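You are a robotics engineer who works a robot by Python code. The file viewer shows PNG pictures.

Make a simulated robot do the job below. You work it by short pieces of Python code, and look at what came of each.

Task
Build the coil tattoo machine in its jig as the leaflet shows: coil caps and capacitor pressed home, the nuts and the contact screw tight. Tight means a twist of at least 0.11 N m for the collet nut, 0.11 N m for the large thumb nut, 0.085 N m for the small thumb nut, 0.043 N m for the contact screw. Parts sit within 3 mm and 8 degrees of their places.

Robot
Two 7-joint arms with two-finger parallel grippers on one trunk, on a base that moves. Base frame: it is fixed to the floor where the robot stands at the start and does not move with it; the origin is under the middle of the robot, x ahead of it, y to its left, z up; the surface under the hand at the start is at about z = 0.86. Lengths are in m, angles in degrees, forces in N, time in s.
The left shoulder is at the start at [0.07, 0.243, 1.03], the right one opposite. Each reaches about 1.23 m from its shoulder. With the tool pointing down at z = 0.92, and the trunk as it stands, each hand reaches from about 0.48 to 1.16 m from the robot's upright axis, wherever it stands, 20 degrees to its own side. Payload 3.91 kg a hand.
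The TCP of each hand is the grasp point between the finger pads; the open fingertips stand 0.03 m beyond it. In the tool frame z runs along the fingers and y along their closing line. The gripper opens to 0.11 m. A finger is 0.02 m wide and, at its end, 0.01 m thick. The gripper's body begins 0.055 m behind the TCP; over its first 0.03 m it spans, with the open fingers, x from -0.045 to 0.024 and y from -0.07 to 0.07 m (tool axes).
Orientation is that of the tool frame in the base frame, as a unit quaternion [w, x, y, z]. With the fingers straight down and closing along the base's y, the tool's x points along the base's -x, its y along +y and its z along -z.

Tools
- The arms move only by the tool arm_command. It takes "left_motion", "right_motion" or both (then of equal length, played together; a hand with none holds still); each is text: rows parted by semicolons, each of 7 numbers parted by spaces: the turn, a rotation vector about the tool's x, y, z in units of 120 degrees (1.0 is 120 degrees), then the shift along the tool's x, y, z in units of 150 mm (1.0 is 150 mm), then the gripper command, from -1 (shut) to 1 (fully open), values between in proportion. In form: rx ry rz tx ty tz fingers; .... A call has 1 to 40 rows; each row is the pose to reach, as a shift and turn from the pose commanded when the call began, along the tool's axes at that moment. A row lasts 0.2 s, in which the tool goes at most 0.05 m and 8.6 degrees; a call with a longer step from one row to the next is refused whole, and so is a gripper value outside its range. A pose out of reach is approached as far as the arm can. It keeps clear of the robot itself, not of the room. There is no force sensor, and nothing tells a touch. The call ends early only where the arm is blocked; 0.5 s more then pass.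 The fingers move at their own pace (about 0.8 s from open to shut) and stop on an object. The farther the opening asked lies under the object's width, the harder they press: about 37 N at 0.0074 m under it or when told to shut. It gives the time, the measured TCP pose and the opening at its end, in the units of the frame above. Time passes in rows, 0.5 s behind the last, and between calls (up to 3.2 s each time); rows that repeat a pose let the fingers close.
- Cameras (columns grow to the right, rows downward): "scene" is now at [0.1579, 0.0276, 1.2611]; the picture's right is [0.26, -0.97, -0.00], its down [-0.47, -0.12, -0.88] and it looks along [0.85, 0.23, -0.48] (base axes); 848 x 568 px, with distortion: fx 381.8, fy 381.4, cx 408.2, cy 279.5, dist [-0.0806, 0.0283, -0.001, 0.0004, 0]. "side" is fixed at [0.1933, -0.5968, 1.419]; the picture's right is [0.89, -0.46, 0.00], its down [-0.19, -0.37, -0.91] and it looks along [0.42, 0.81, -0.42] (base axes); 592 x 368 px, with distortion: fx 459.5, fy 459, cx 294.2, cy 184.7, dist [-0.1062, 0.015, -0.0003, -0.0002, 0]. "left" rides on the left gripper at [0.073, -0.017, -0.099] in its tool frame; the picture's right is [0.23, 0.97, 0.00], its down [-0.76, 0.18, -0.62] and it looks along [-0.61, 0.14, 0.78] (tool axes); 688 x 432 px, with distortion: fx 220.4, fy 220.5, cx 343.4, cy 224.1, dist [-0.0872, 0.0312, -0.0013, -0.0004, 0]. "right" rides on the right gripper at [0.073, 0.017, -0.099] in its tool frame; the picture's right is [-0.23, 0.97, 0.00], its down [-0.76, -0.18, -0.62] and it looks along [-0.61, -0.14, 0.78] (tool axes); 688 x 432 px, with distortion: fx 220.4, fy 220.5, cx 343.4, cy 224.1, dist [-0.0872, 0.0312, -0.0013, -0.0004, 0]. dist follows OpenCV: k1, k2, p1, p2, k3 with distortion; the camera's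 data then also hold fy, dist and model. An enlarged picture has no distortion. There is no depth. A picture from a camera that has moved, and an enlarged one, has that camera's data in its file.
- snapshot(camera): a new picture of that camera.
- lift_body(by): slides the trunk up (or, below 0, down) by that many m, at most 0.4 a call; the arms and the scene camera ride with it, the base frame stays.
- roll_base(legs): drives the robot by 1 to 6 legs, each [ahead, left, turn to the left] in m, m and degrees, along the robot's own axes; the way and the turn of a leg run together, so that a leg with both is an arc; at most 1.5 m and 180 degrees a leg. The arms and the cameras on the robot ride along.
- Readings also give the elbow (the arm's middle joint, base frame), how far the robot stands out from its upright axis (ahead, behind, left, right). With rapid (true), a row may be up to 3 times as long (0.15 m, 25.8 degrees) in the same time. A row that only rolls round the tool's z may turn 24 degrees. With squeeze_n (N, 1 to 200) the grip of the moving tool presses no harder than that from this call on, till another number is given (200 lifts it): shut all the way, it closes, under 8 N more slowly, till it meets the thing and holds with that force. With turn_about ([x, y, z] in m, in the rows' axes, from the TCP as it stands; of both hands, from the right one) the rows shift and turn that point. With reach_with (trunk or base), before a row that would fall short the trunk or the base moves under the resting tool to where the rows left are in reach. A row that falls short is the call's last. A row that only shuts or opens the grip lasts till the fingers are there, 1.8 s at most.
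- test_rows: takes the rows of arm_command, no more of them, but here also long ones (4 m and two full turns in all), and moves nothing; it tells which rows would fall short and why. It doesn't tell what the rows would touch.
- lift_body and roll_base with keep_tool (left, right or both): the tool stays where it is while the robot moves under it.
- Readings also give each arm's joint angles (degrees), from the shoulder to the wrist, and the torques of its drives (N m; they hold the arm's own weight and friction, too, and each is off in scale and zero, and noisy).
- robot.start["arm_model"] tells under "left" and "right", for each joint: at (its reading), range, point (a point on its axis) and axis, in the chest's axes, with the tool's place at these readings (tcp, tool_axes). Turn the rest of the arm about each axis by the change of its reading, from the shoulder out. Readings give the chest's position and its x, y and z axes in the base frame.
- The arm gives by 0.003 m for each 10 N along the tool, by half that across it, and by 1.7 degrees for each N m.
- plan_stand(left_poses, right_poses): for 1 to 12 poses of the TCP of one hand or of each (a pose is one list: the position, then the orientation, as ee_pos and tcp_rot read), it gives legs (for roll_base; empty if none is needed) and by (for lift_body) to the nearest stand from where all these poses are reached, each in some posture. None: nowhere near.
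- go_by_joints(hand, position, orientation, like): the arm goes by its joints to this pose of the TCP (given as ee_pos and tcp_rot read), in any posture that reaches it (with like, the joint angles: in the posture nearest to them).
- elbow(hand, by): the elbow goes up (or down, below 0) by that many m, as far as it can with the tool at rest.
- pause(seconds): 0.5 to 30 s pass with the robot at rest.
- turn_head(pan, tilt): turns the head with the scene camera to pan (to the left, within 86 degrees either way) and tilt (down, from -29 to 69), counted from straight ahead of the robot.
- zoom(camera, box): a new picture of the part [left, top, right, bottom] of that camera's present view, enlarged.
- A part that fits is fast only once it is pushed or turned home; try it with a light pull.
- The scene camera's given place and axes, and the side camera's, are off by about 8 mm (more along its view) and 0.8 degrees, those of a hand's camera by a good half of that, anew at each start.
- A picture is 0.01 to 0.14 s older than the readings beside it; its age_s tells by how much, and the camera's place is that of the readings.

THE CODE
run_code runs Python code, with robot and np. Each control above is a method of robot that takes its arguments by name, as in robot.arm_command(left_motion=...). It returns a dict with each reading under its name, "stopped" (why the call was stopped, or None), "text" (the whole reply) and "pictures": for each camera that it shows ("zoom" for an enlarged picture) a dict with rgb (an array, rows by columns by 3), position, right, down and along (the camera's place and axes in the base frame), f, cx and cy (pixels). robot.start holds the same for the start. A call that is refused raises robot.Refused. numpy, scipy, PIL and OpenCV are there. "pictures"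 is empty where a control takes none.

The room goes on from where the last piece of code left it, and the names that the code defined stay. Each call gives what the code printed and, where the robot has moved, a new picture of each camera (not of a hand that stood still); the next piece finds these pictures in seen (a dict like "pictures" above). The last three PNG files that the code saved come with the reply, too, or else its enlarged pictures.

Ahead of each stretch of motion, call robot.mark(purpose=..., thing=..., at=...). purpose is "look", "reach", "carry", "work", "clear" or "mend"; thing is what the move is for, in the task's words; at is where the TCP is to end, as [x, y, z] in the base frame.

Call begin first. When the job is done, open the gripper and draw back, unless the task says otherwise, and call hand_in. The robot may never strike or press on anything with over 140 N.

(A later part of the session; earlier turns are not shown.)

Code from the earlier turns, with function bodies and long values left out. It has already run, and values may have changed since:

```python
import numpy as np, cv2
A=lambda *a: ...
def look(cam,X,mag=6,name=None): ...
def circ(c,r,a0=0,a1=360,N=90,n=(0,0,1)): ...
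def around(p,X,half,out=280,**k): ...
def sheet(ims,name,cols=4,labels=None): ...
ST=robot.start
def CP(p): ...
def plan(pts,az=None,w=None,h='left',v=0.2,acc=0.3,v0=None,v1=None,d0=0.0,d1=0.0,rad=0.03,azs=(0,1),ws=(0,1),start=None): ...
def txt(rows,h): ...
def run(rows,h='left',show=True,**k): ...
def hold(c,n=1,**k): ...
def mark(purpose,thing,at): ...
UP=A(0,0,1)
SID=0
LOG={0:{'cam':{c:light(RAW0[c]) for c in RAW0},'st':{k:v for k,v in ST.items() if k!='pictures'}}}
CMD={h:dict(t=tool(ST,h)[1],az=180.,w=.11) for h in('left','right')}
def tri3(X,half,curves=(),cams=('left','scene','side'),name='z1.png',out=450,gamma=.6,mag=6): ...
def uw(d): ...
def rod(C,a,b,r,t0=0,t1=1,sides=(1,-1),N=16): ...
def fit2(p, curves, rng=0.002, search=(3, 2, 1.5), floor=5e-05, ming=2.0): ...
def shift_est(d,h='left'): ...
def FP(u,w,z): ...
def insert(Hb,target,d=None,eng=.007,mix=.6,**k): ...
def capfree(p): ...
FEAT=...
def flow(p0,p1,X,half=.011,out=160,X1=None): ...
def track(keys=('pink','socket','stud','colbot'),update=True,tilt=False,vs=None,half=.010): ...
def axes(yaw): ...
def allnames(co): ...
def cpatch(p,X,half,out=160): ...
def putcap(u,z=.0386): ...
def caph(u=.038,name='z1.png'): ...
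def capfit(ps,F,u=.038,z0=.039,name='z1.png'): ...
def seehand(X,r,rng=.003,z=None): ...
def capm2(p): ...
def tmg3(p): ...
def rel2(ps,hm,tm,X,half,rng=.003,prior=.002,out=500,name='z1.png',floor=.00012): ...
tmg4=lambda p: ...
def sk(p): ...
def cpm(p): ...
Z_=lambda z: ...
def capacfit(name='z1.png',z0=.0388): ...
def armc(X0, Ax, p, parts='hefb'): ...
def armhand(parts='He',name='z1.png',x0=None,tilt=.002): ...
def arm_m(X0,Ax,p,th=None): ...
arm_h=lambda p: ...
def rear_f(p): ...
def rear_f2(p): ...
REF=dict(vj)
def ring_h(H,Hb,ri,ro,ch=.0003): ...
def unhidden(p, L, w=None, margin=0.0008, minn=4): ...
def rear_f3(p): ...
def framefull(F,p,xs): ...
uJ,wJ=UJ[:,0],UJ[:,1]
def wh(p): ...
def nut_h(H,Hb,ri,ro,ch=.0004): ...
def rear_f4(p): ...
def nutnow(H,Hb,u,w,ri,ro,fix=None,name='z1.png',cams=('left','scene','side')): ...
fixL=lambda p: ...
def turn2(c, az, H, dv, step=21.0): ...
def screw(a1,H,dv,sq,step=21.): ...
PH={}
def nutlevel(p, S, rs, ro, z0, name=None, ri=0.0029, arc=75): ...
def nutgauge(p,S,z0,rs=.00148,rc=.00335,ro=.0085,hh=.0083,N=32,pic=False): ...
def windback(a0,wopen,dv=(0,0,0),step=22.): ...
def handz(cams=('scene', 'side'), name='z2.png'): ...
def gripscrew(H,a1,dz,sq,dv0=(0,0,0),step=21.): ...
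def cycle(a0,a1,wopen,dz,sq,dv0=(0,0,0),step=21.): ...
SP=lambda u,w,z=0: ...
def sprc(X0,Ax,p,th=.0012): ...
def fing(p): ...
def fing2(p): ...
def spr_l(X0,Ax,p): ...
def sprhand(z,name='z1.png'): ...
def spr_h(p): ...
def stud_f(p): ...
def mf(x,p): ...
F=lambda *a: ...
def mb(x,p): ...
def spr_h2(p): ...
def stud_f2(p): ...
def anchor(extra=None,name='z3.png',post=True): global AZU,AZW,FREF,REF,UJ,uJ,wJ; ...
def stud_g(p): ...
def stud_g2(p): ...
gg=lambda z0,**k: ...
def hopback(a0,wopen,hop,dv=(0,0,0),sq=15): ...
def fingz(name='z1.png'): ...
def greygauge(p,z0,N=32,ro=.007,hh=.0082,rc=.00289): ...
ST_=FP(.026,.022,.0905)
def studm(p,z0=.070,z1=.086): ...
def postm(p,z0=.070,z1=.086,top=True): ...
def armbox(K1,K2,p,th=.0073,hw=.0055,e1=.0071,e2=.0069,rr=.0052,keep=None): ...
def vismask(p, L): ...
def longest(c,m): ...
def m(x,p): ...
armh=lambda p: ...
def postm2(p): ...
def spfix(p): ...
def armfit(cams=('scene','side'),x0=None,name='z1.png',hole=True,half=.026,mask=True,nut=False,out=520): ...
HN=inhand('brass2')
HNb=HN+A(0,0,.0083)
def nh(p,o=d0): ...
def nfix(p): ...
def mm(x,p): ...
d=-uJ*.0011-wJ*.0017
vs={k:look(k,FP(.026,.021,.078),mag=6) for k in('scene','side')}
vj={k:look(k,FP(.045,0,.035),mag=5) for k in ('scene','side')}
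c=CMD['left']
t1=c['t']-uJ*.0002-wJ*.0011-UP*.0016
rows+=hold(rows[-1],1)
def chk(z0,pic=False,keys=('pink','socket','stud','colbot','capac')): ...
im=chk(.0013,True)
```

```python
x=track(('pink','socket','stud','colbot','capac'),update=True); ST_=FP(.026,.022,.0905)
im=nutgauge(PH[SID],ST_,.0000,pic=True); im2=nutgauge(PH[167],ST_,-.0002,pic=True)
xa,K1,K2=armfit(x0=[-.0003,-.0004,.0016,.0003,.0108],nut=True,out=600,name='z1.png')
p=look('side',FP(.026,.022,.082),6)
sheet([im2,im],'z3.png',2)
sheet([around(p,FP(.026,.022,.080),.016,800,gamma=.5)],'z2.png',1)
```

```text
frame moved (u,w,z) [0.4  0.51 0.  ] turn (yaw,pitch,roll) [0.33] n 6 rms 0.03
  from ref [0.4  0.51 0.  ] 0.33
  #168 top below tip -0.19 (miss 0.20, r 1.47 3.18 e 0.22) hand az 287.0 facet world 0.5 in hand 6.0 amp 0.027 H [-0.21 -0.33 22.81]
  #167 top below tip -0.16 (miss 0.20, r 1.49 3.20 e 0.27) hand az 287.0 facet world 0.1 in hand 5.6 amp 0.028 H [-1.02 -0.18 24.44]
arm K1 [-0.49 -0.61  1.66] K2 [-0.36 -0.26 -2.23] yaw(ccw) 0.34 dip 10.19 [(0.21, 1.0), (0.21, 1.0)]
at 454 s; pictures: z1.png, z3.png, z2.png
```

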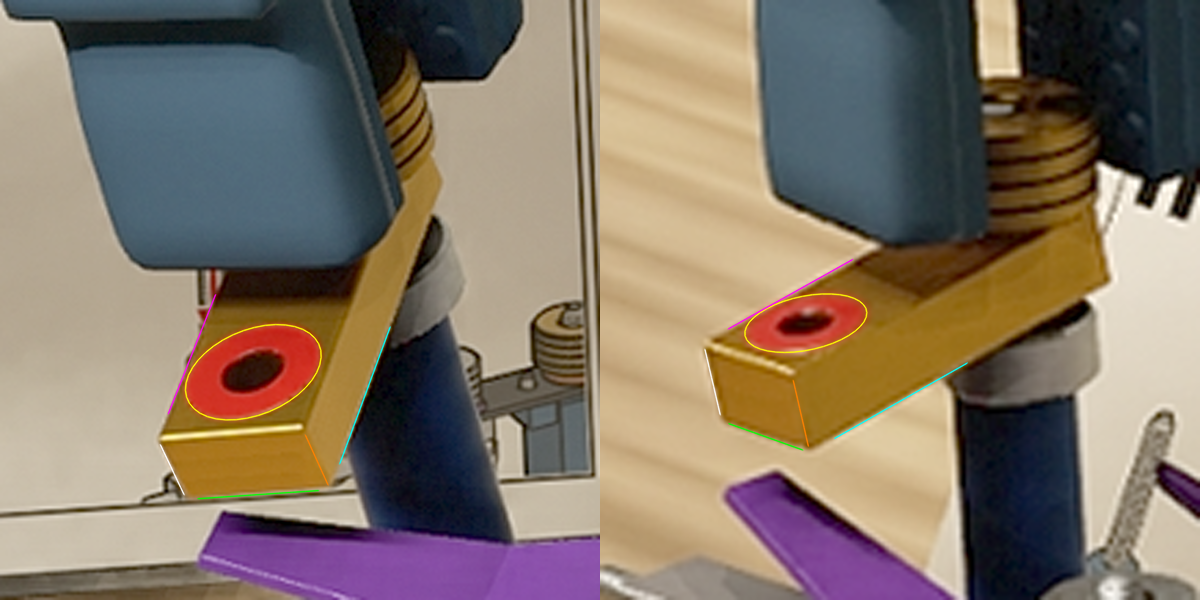

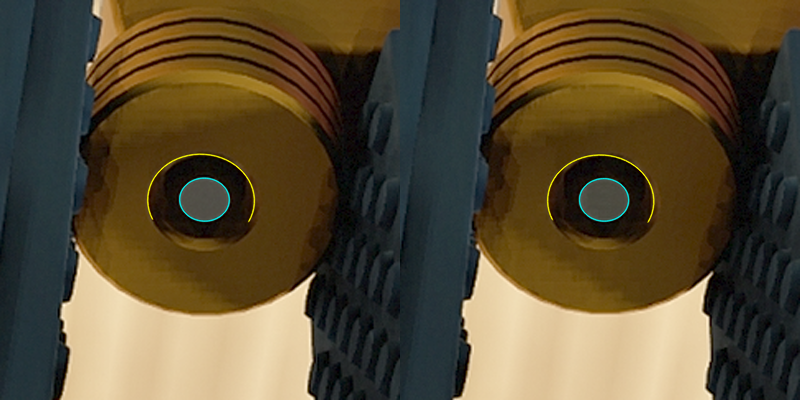

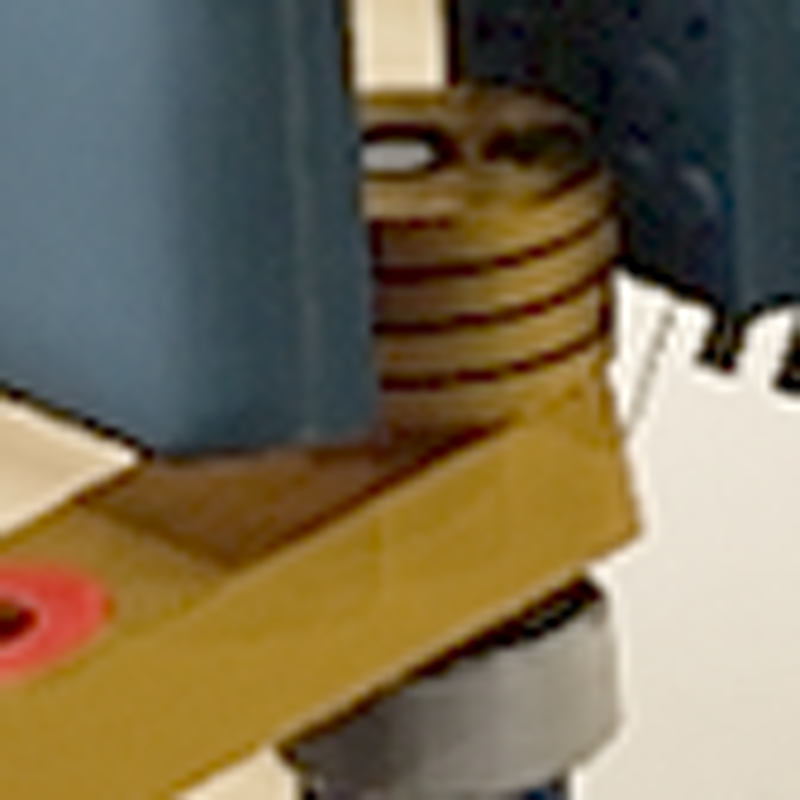

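```python
HN=A(-.0006,-.0002,.0242)
screw(262,HN,(0,0,0),15,step=12)
im=chk(.0005,True)
xa,K1,K2=armfit(x0=xa,nut=True,out=600,name='z1.png')
ps=tri3(FP(.026,.014,.080),.026,name='z2.png',out=520); sheet([im],'z3.png',1)
```

```text
#169 t=454.9 left cmd [ 539.4  448.4 1065.2] az 262.0 read-cmd [-0.4 -0.4  3. ] [0.33 0.14 0.46] cam-cmd [-1.4 -1.6  2.7] [0.37 0.05 0.46] w 0.0162 stopped None
   q [135.1, 82.5, -124.1, 129.4, 100.4, -94.9, 128.1] tq [13.8, -24.81, 14.95, 0.75, 0.71, 0.61, 0.24] chest z 1.1571 [300.0, -40.0]
frame moved (u,w,z) [-0.01  0.22 -0.07] turn (yaw,pitch,roll) [-0.14  0.15  0.2 ] n 6 rms 0.05
  stud tip moved [ 0.28 -0.04  0.07]
  #169 top below tip -0.06 (miss 0.17, r 1.47 3.22 e 0.32) hand az 262.0 facet world 9.6 in hand 6.4 amp 0.029 H [-0.24 -0.3  22.86]
arm K1 [-0.39 -1.06  1.75] K2 [-0.26 -0.69 -2.23] yaw(ccw) 0.37 dip 10.41 [(0.18, 1.0), (0.22, 0.99)]
at 455 s; pictures: scene, left, side, z1.png, z2.png, z3.png
```

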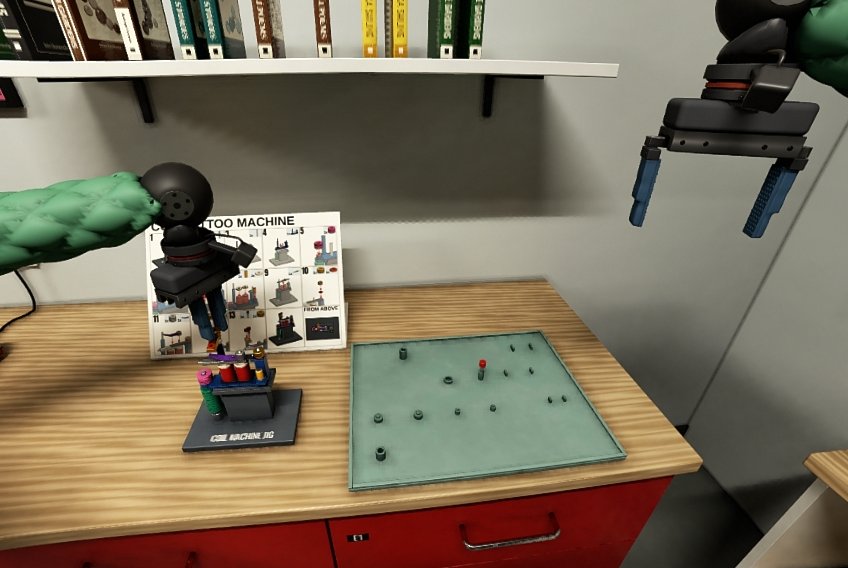

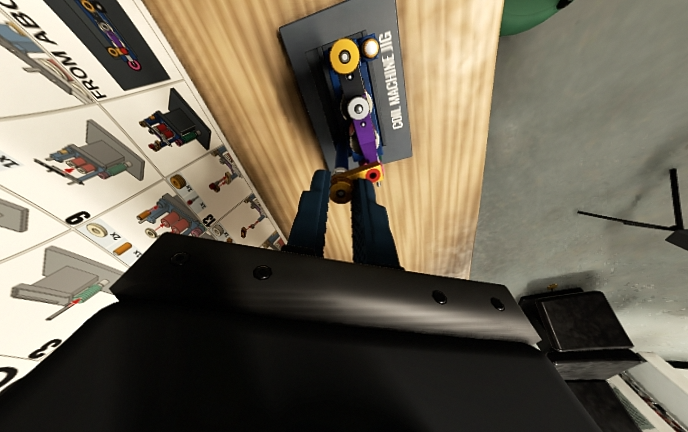

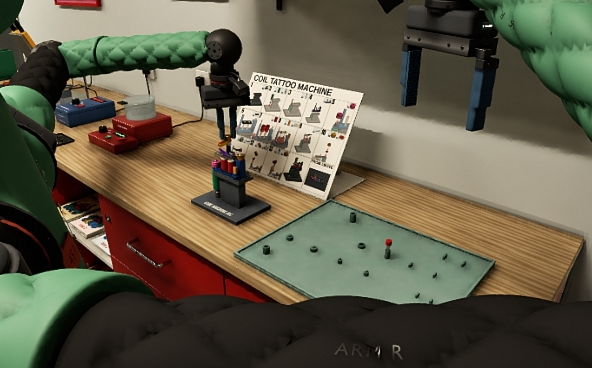

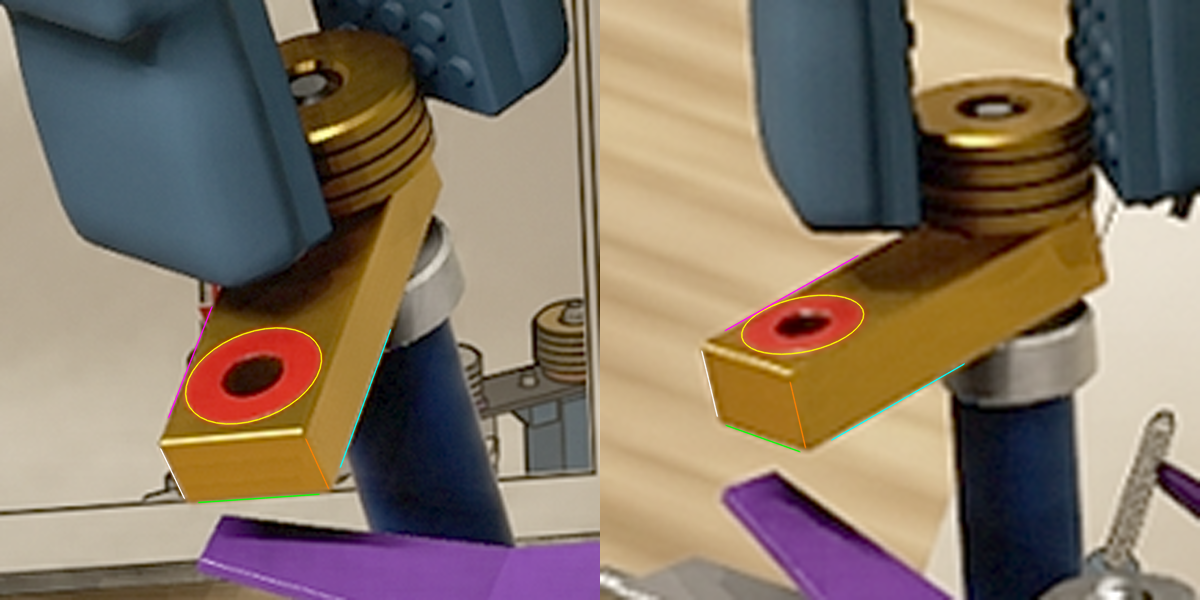

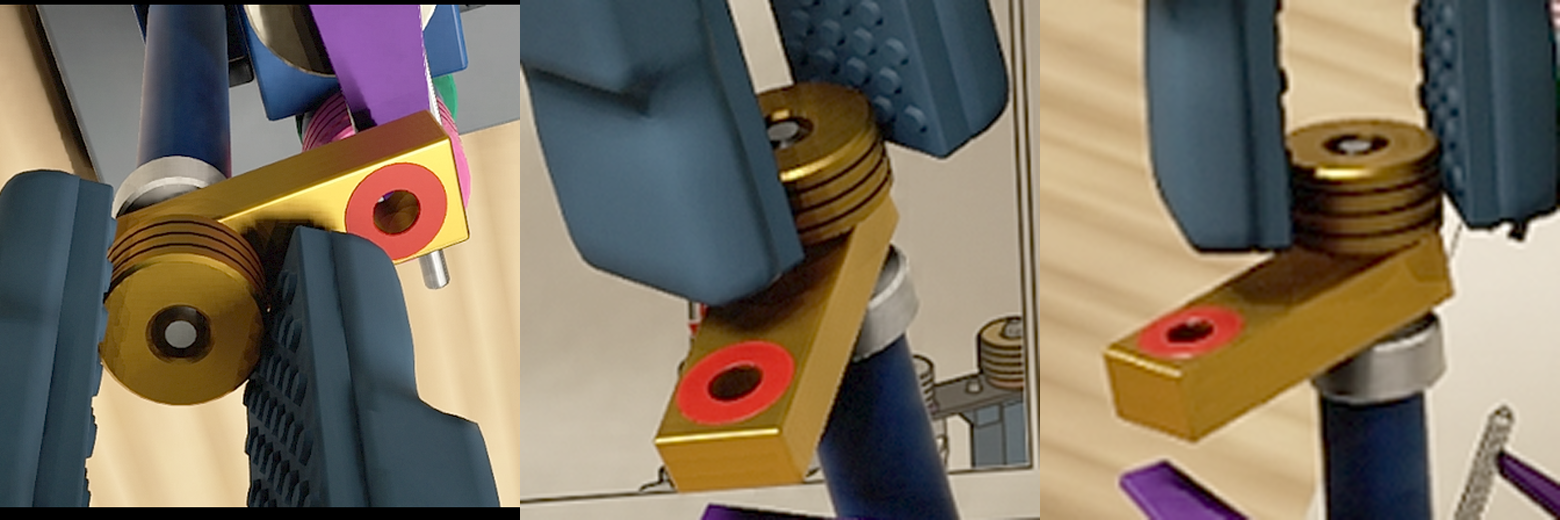

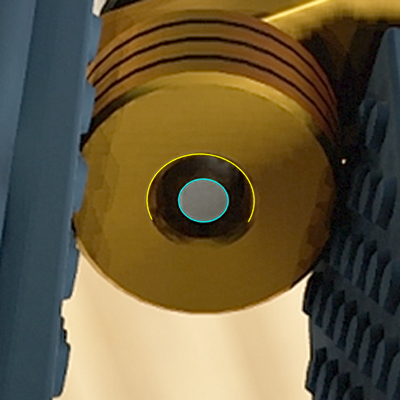

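```python
HN=A(-.0004,-.0002,.0240)
screw(140,HN,-uJ*.0004+wJ*.0003-UP*.0001,15)
im=chk(.0002,True)
xa,K1,K2=armfit(x0=xa,nut=True,out=600,name='z1.png')
ps=tri3(FP(.026,.014,.080),.026,name='z2.png',out=520); sheet([im],'z3.png',1)
```

```text
#170 t=456.6 left cmd [ 539.6  449.7 1065.1] az 140.0 read-cmd [-1.7  0.4  2.7] [0.15 0.07 0.38] cam-cmd [-2.2 -0.7  1.5] [0.04 0.15 0.36] w 0.0162 stopped None
   q [134.0, 82.8, -122.9, 129.2, 100.5, -95.2, 5.7] tq [13.53, -24.28, 14.7, -1.34, -0.13, 0.32, 0.11] chest z 1.156 [170.0, -160.0]
frame moved (u,w,z) [-0.03  0.21  0.02] turn (yaw,pitch,roll) [-0.18  0.1   0.13] n 6 rms 0.03
  stud tip moved [0.2  0.08 0.11]
  #170 top below tip 0.04 (miss 0.01, r 1.48 3.36 e 0.09) hand az 140.0 facet world 1.3 in hand 7.6 amp 0.028 H [-0.3  -0.12 22.84]
arm K1 [-0.17 -0.65  1.69] K2 [-0.28 -0.31 -2.14] yaw(ccw) -0.29 dip 10.03 [(0.19, 1.0), (0.19, 1.0)]
at 457 s; pictures: scene, left, side, z1.png, z2.png, z3.png
```

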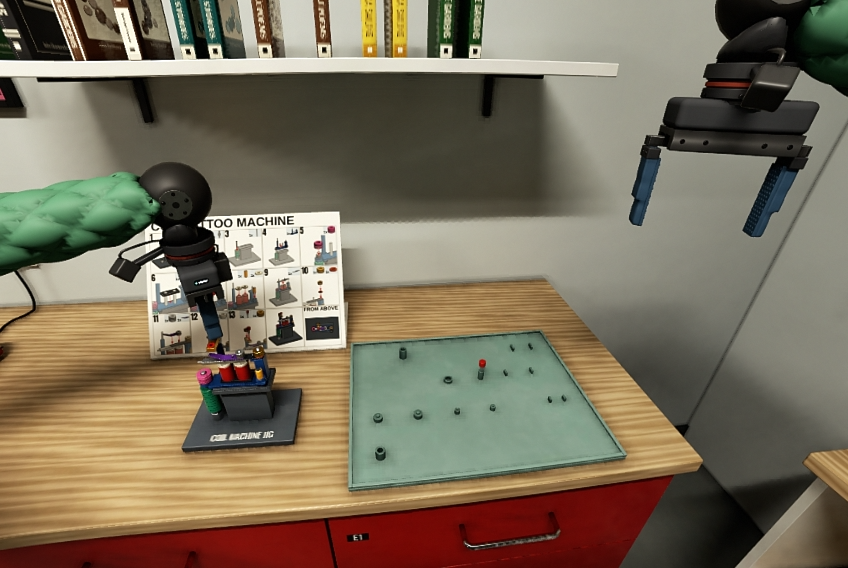

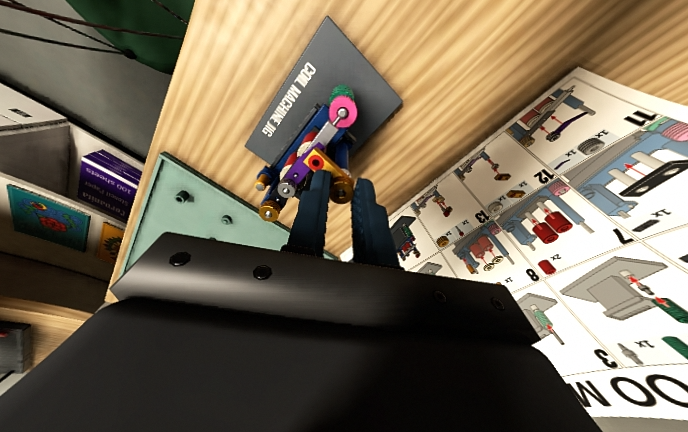

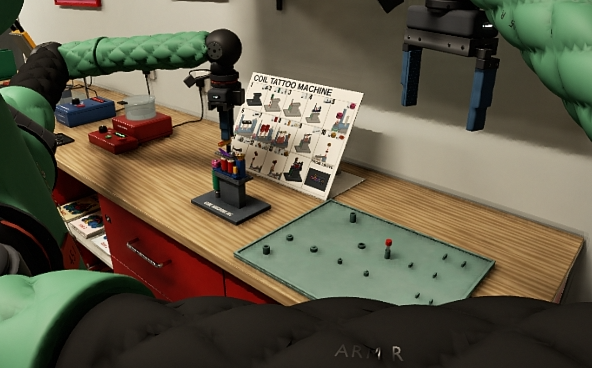

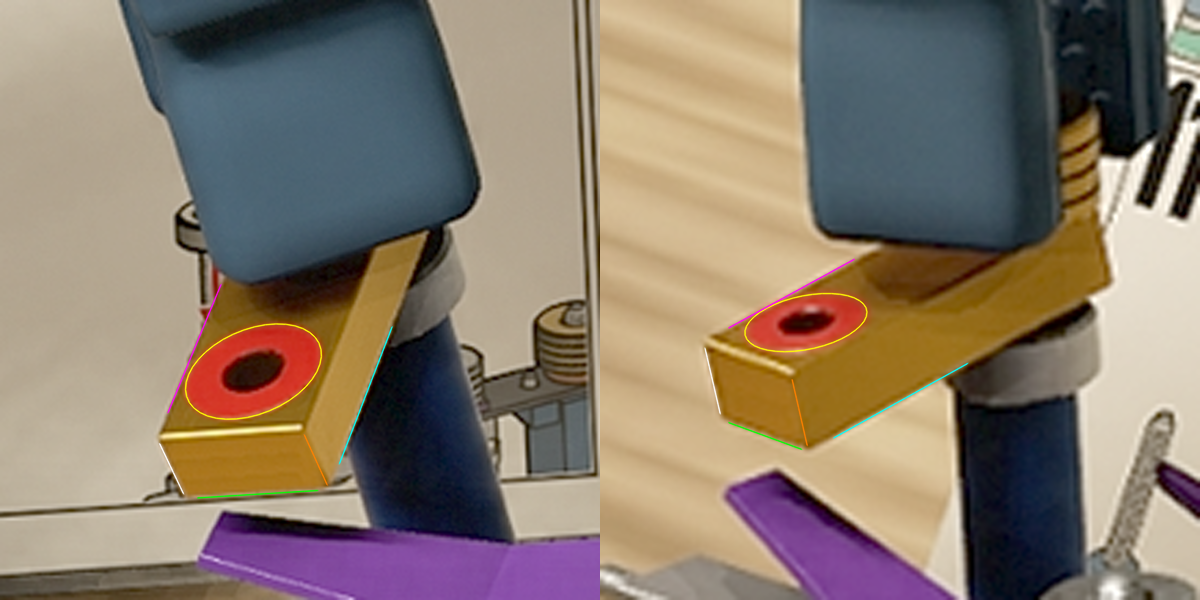

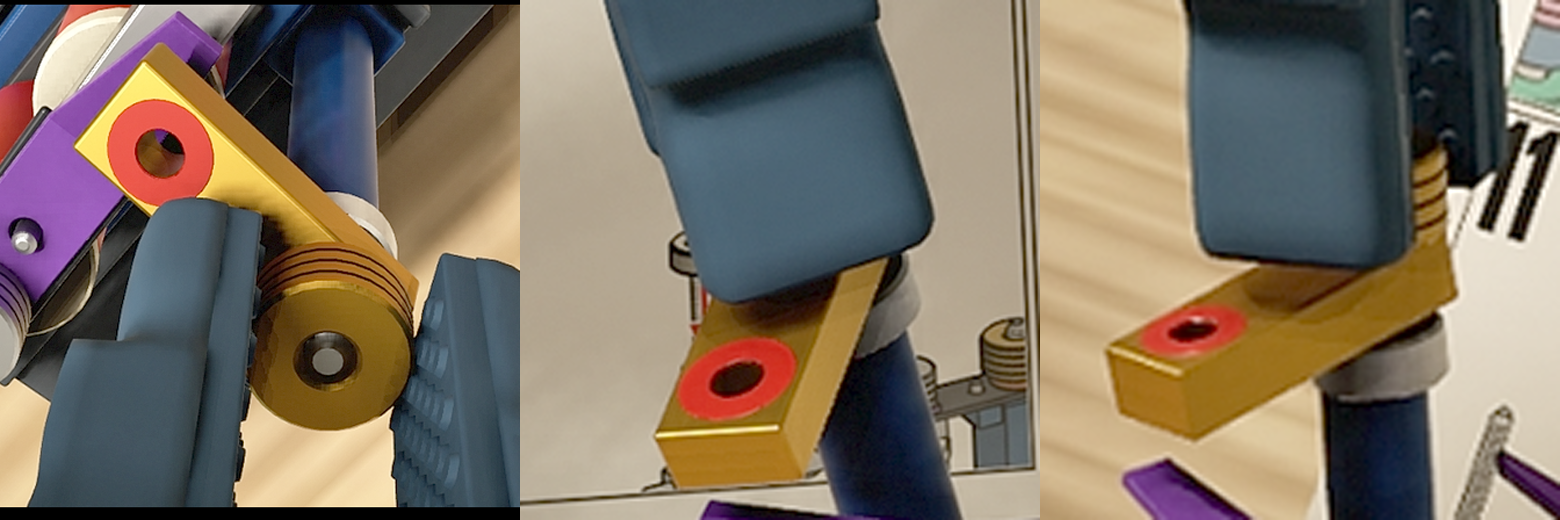

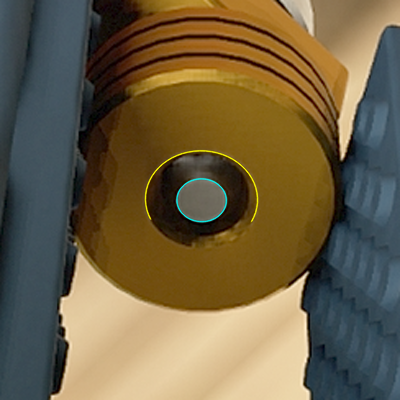

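```python
screw(-40,A(-.0004,-.00012,0),-UP*.0003,15)
im=chk(.0005,True)
xa,K1,K2=armfit(x0=xa,nut=True,out=600,name='z1.png')
ps=tri3(FP(.026,.018,.080),.02,name='z2.png',out=520); sheet([im],'z3.png',1)
```

```text
#171 t=464.1 left cmd [ 540.1  449.  1064.8] az -40.0 read-cmd [-0.8 -0.2  1.7] [ 0.07 -0.15  0.01] cam-cmd [-1.2 -1.1  0.8] [ 0.07 -0.06  0.03] w 0.0162 stopped None
   q [38.8, 73.8, -18.2, 129.4, 93.3, -114.4, -172.1] tq [16.99, 26.31, 14.33, 1.73, 0.13, 0.14, 0.24] chest z 1.1548 [0.0, -340.0]
frame moved (u,w,z) [-0.41  0.1  -0.22] turn (yaw,pitch,roll) [-0.27 -0.    0.11] n 7 rms 0.05
  stud tip moved [-0.32  0.03 -0.18]
  #171 top below tip 0.46 (miss 0.02, r 1.49 3.40 e 0.10) hand az 320.0 facet world 0.9 in hand 7.1 amp 0.028 H [-0.8  -0.03 23.24]
arm K1 [-0.1  -0.97  1.53] K2 [-1.31 -0.73 -1.57] yaw(ccw) -3.17 dip 8.09 [(0.16, 1.0), (0.14, 1.0)]
at 464 s; pictures: scene, left, side, z1.png, z2.png, z3.png
```

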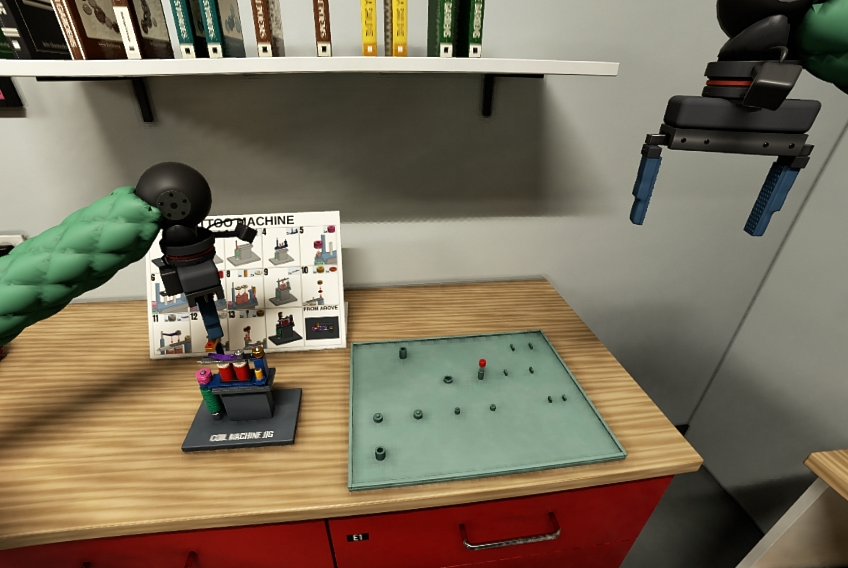

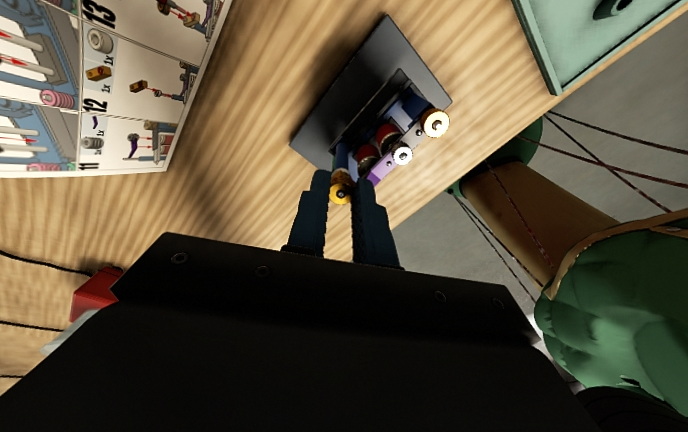

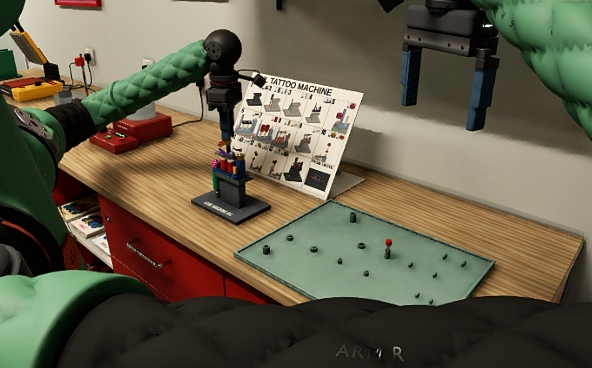

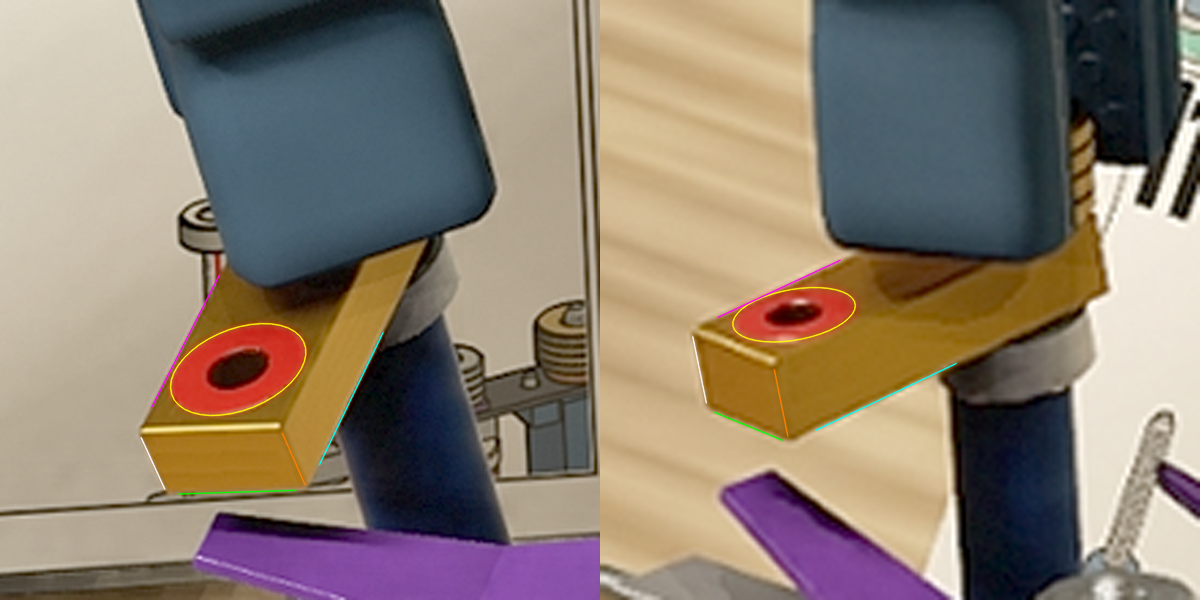

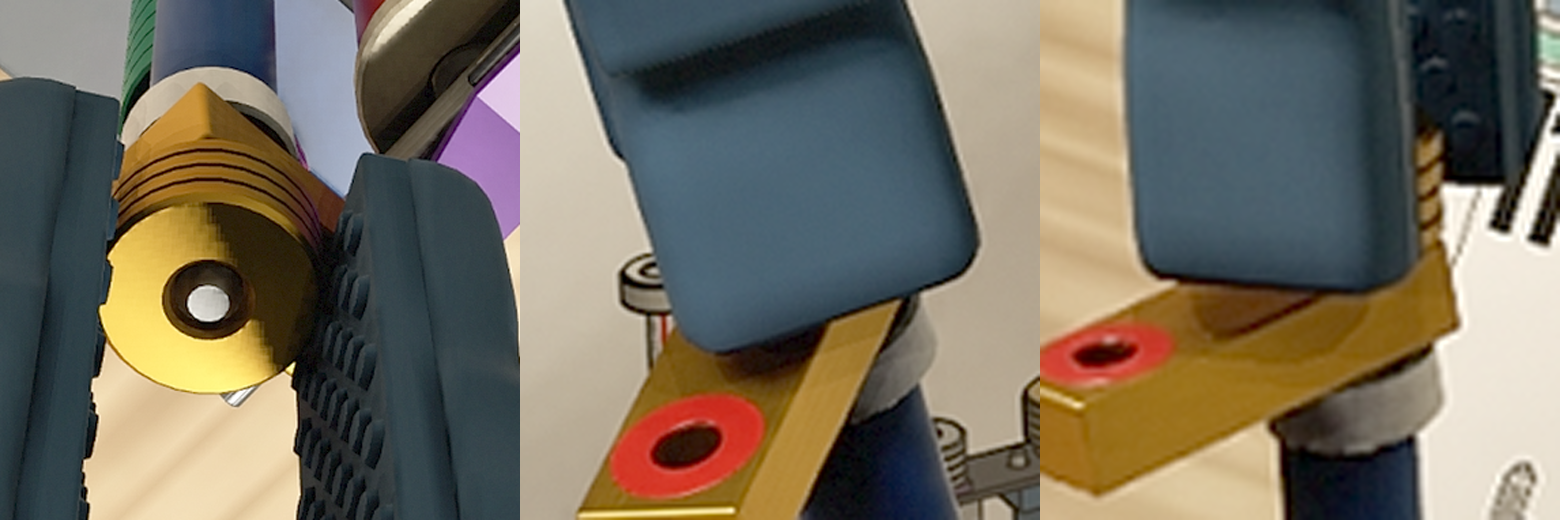

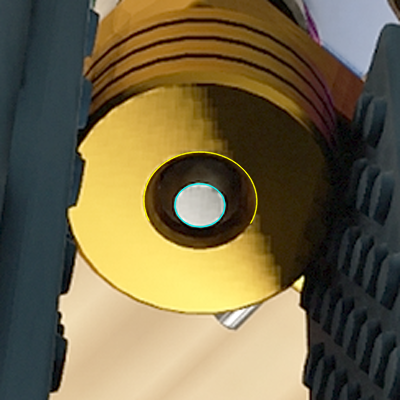

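```python
for s in list(range(168,172)): print(s,LOG[s]['st']['left_elbow'],LOG[s]['st']['left_joint_angles'] if 'left_joint_angles' in LOG[s]['st'] else '')
print([k for k in ST.keys()])
print(ST['text'])
am=robot.start['arm_model']['left']; print([j['range'] for j in am['joints']] if 'joints' in am else am)
for s in LOG:
    st=LOG[s]['st']; c=LOG[s]['cmd']['left'] if 'left' in LOG[s]['cmd'] else LOG[s]['cmd']
    if c['az']<0: print(s,np.round(c['t'],3),round(float(c['az'])),st['left_elbow'],[v for k,v in st.items() if 'left' in k and 'joint' in k and 'torq' not in k][0])
```

```text
168 [0.156, 0.7749, 1.2153] 
169 [0.1565, 0.7749, 1.2126] 
170 [0.1548, 0.7756, 1.2103] 
171 [0.198, 0.7596, 1.0511] 
['stopped', 'text', 'time_s', 'left_ee_pos', 'left_tcp_rot', 'left_grip_width', 'left_joint angles', 'left_joint torques', 'left_elbow', 'right_ee_pos', 'right_tcp_rot', 'right_grip_width', 'right_joint angles', 'right_joint torques', 'right_elbow', "left joints allow a turn about the tool's z of", 'trunk travel left (down, up)', 'robot x, y, heading', 'stands out', 'chest position', 'chest axes', 'head pan, tilt', 'pictures']
time_s: 464.1
left_ee_pos: [0.5393, 0.4488, 1.0665]
left_tcp_rot: [-0.001, 0.94, -0.342, 0.001]
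left_grip_width: 0.0162
left_joint angles: [38.8, 73.8, -18.2, 129.4, 93.3, -114.4, -172.1]
left_joint torques: [16.99, 26.31, 14.33, 1.73, 0.13, 0.14, 0.24]
left_elbow: [0.198, 0.7596, 1.0511]
right_ee_pos: [0.6166, -0.175, 1.2807]
right_tcp_rot: [-0.001, 0.0, 1.0, -0.001]
right_grip_width: 0.1099
right_joint angles: [101.4, 45.1, -65.8, 114.3, -68.0, 115.1, -104.1]
right_joint torques: [36.36, -0.91, 17.01, -7.05, 0.11, 0.07, 0.39]
right_elbow: [0.4651, -0.6006, 1.2539]
left joints allow a turn about the tool's z of: [0.0, -340.0]
trunk travel left (down, up): [-0.604, 0.336]
robot x, y, heading: [-0.0005, 0.0004, 0.1]
stands out: [0.672, 0.27, 0.856, 0.691]
chest position: [0.009, 0.0031, 1.1548]
chest axes: [[1.0, 0.0001, -0.0075], [-0.0001, 1.0, -0.0019], [0.0075, 0.0019, 1.0]]
head pan, tilt: [14.9, 28.4]
{'at': [108.11, 64.34, -77.49, 103.91, 105.46, -115.37, 43.97], 'range': [[-66.0, 170.0], [-23.0, 147.0], [-147.0, 147.0], [2.0, 144.0], [-164.0, 164.0], [-115.0, 115.0], [-172.0, 172.0]], 'point': [[0.0611, 0.1544, 0.0015], [0.0611, 0.241, 0.0016], [0.1277, 0.3872, 0.0242], [0.3114, 0.7127, 0.095], [0.4359, 0.6411, 0.1743], [0.6544, 0.428, 0.3229], [0.6553, 0.4281, 0.2679]], 'axis': [[0.0, -1.0, -0.0014], [-0.3191, -0.0014, 0.9477], [-0.4104, -0.9012, -0.1395], [0.4965, -0.0926, -0.8631], [-0.6437, 0.6277, -0.4377], [-0.6936, -0.7203, -0.0129], [-0.0163, -0.0022, 0.9999]], 'slides': [False, False, False, False, False, False, False], 'tcp': [0.6575, 0.4284, 0.1329], 'tool_axes': [[-0.9999, -0.0008, -0.0163], [-0.0008, 1.0, 0.0022], [0.0163, 0.0022, -0.9999]]}
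121 [0.544 0.377 1.039] -38 [0.2191, 0.762, 1.1937] [104.0, 77.3, -94.6, 132.4, 97.8, -94.7, -162.8]
123 [0.544 0.378 1.039] -40 [0.2168, 0.7619, 1.1908] [103.2, 77.4, -93.9, 132.5, 97.7, -94.7, -164.8]
125 [0.544 0.379 1.04 ] -40 [0.2173, 0.762, 1.1877] [102.7, 77.7, -93.2, 132.5, 97.9, -94.5, -165.1]
143 [0.533 0.404 1.038] -38 [0.187, 0.7715, 1.2031] [117.9, 80.4, -109.2, 132.8, 98.6, -93.1, -166.2]
145 [0.532 0.403 1.039] -39 [0.1846, 0.7695, 1.2048] [116.6, 80.5, -108.1, 132.9, 98.3, -93.0, -167.2]
147 [0.531 0.403 1.039] -39 [0.1877, 0.7719, 1.2028] [117.7, 80.4, -109.3, 133.0, 98.4, -93.0, -166.9]
148 [0.532 0.403 1.036] -39 [0.1877, 0.7719, 1.2028] [117.5, 80.4, -109.3, 133.0, 98.3, -92.9, -166.9]
171 [0.54  0.449 1.065] -40 [0.198, 0.7596, 1.0511] [38.8, 73.8, -18.2, 129.4, 93.3, -114.4, -172.1]
at 464 s; pictures: none, as the robot has not moved
```

```python
c=CMD['left']; rows=hold(c,1,w=.024); rows+=turn2(rows[-1],285,(0,0),UP*.0008,22.)
print(robot.test_rows(left_motion=txt(rows,'left'))['text'][:300])
windback(285,.024,UP*.0008); print(ST['left_elbow'])
g=chk(.0005)
xa,K1,K2=armfit(x0=xa,nut=True,out=600,name='z1.png')
ps=tri3(FP(.026,.018,.080),.024,name='z2.png',out=520)
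```

```text
left hand would fall short: row 11, 12, 13, 14, 15, 16, 17, 18 (row 11: joint 6, 7 at its end (1 is at the shoulder); short by 0.001 m and 165.0 degrees; another posture of the arm reaches the last pose; with reach_with the robot looks for a place from which the rows are in reach)
#172 t=468.3 left cmd [ 540.1  449.  1065.6] az 285.0 read-cmd [-0.6  0.1  2.4] [-0.09  0.07  0.11] cam-cmd [-1.1 -0.4  1. ] [-0.08  0.05  0.04] w 0.0243 stopped None
   q [52.6, 79.9, -35.5, 129.1, 96.1, -107.2, 152.2] tq [16.42, 21.9, 15.67, 0.78, -0.13, 0.03, 0.16] chest z 1.1553 [320.0, -20.0]
[0.1802, 0.7693, 1.1098]
frame moved (u,w,z) [-0.3   0.08 -0.06] turn (yaw,pitch,roll) [-0.24  0.05  0.19] n 7 rms 0.04
  stud tip moved [-0.12 -0.12  0.04]
  #172 top below tip 0.50 (miss 0.04, r 1.48 3.34 e 0.15) hand az 285.0 facet world 0.5 in hand 8.0 amp 0.028 H [-0.27  1.33 23.86]
arm K1 [-0.16 -0.93  1.38] K2 [-1.2  -0.71 -1.53] yaw(ccw) -2.73 dip 7.62 [(0.17, 1.0), (0.17, 1.0)]
at 468 s; pictures: scene, left, side, z1.png, z2.png
```

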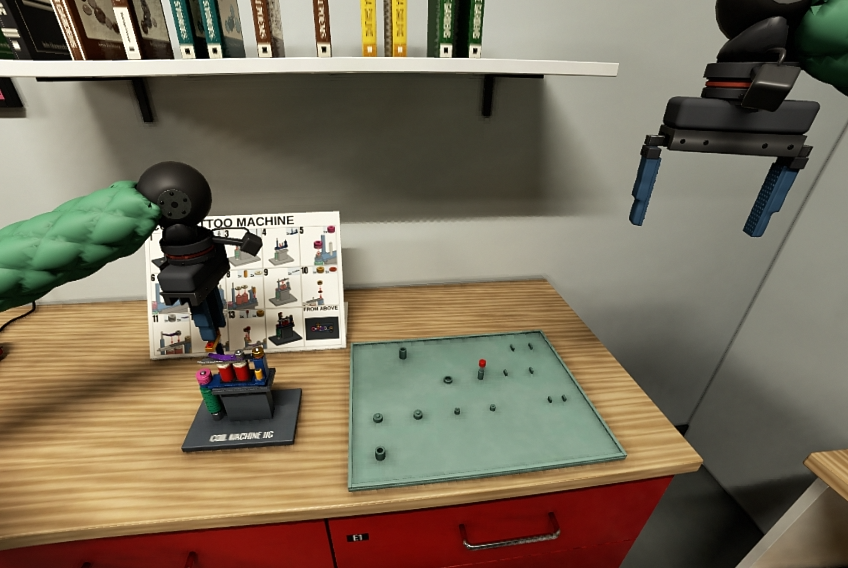

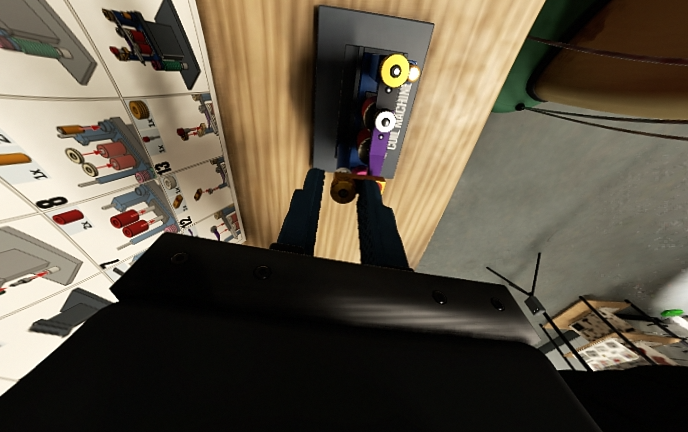

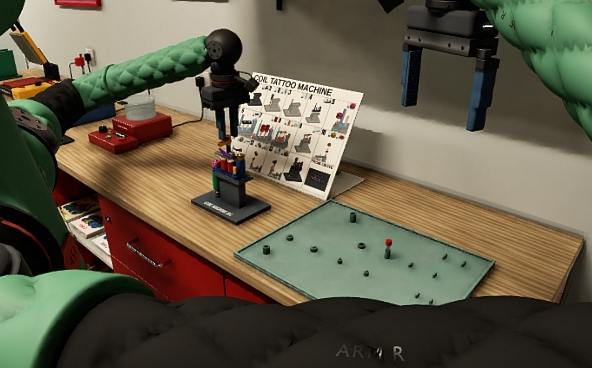

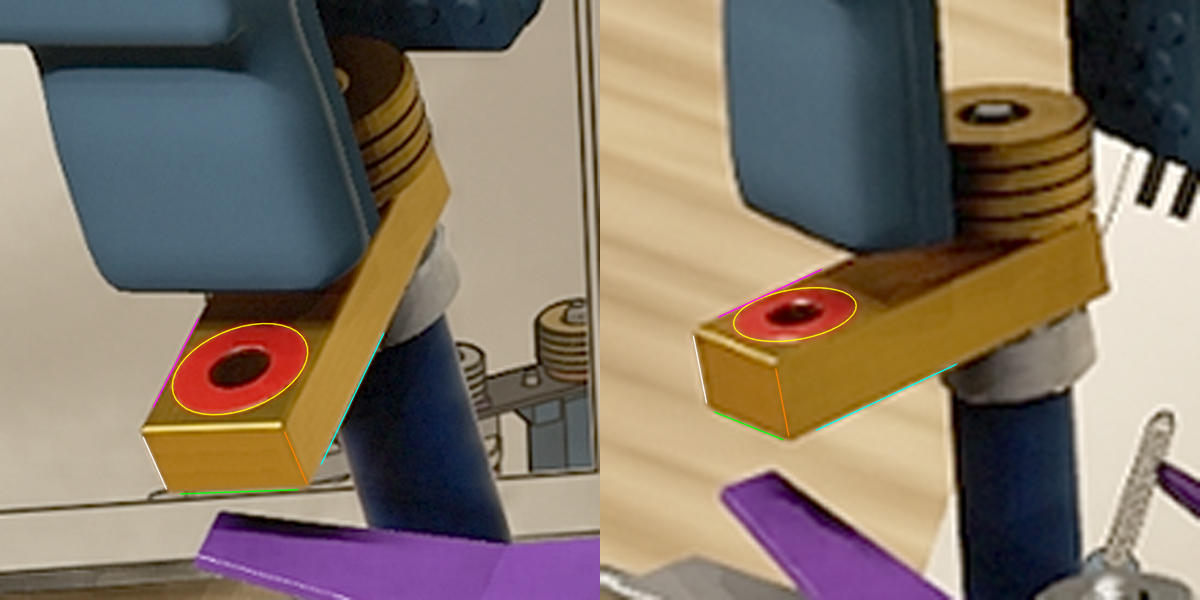

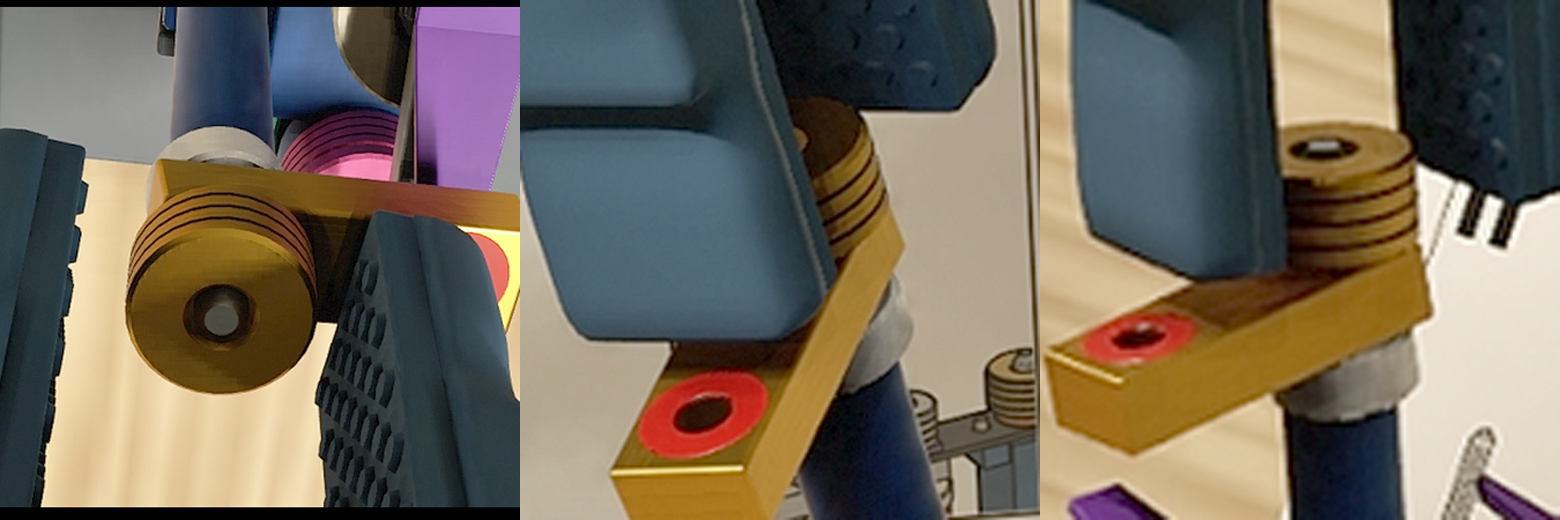

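```python
gripscrew(A(-.0001,.0011,0),-30,-.0007,15); print(ST['left_elbow'])
g=chk(.0012)
xa,K1,K2=armfit(x0=A(xa)+[0,0,-.0003,-.003,-.003],nut=True,out=600,name='z1.png')
ps=tri3(FP(.026,.018,.080),.024,name='z2.png',out=520)
```

```text
#173 t=473.3 left cmd [ 539.   448.8 1064.9] az -30.0 read-cmd [-0.6 -0.6  3.1] [ 0.14  0.08 -0.13] cam-cmd [-0.1  0.1  3.5] [ 0.23  0.25 -0.15] w 0.0152 stopped None
   q [47.2, 78.5, -29.6, 129.5, 95.2, -108.9, -162.5] tq [16.28, 22.62, 14.85, 2.08, 0.34, 0.58, 0.18] chest z 1.1582 [10.0, -330.0]
[0.1836, 0.7698, 1.0952]
frame moved (u,w,z) [ 0.09 -0.37 -0.43] turn (yaw,pitch,roll) [-0.23 -0.18 -0.04] n 7 rms 0.02
  stud tip moved [-0.11 -0.21 -0.52]
  #173 top below tip 1.20 (miss 0.00, r 1.51 3.39 e 0.06) hand az 330.0 facet world 6.1 in hand 2.4 amp 0.025 H [-0.67  0.01 24.42]
arm K1 [ 0.36 -0.95  1.29] K2 [-0.86 -0.86 -0.42] yaw(ccw) -3.17 dip 4.45 [(0.2, 1.0), (0.17, 0.98)]
at 473 s; pictures: scene, left, side, z1.png, z2.png
```

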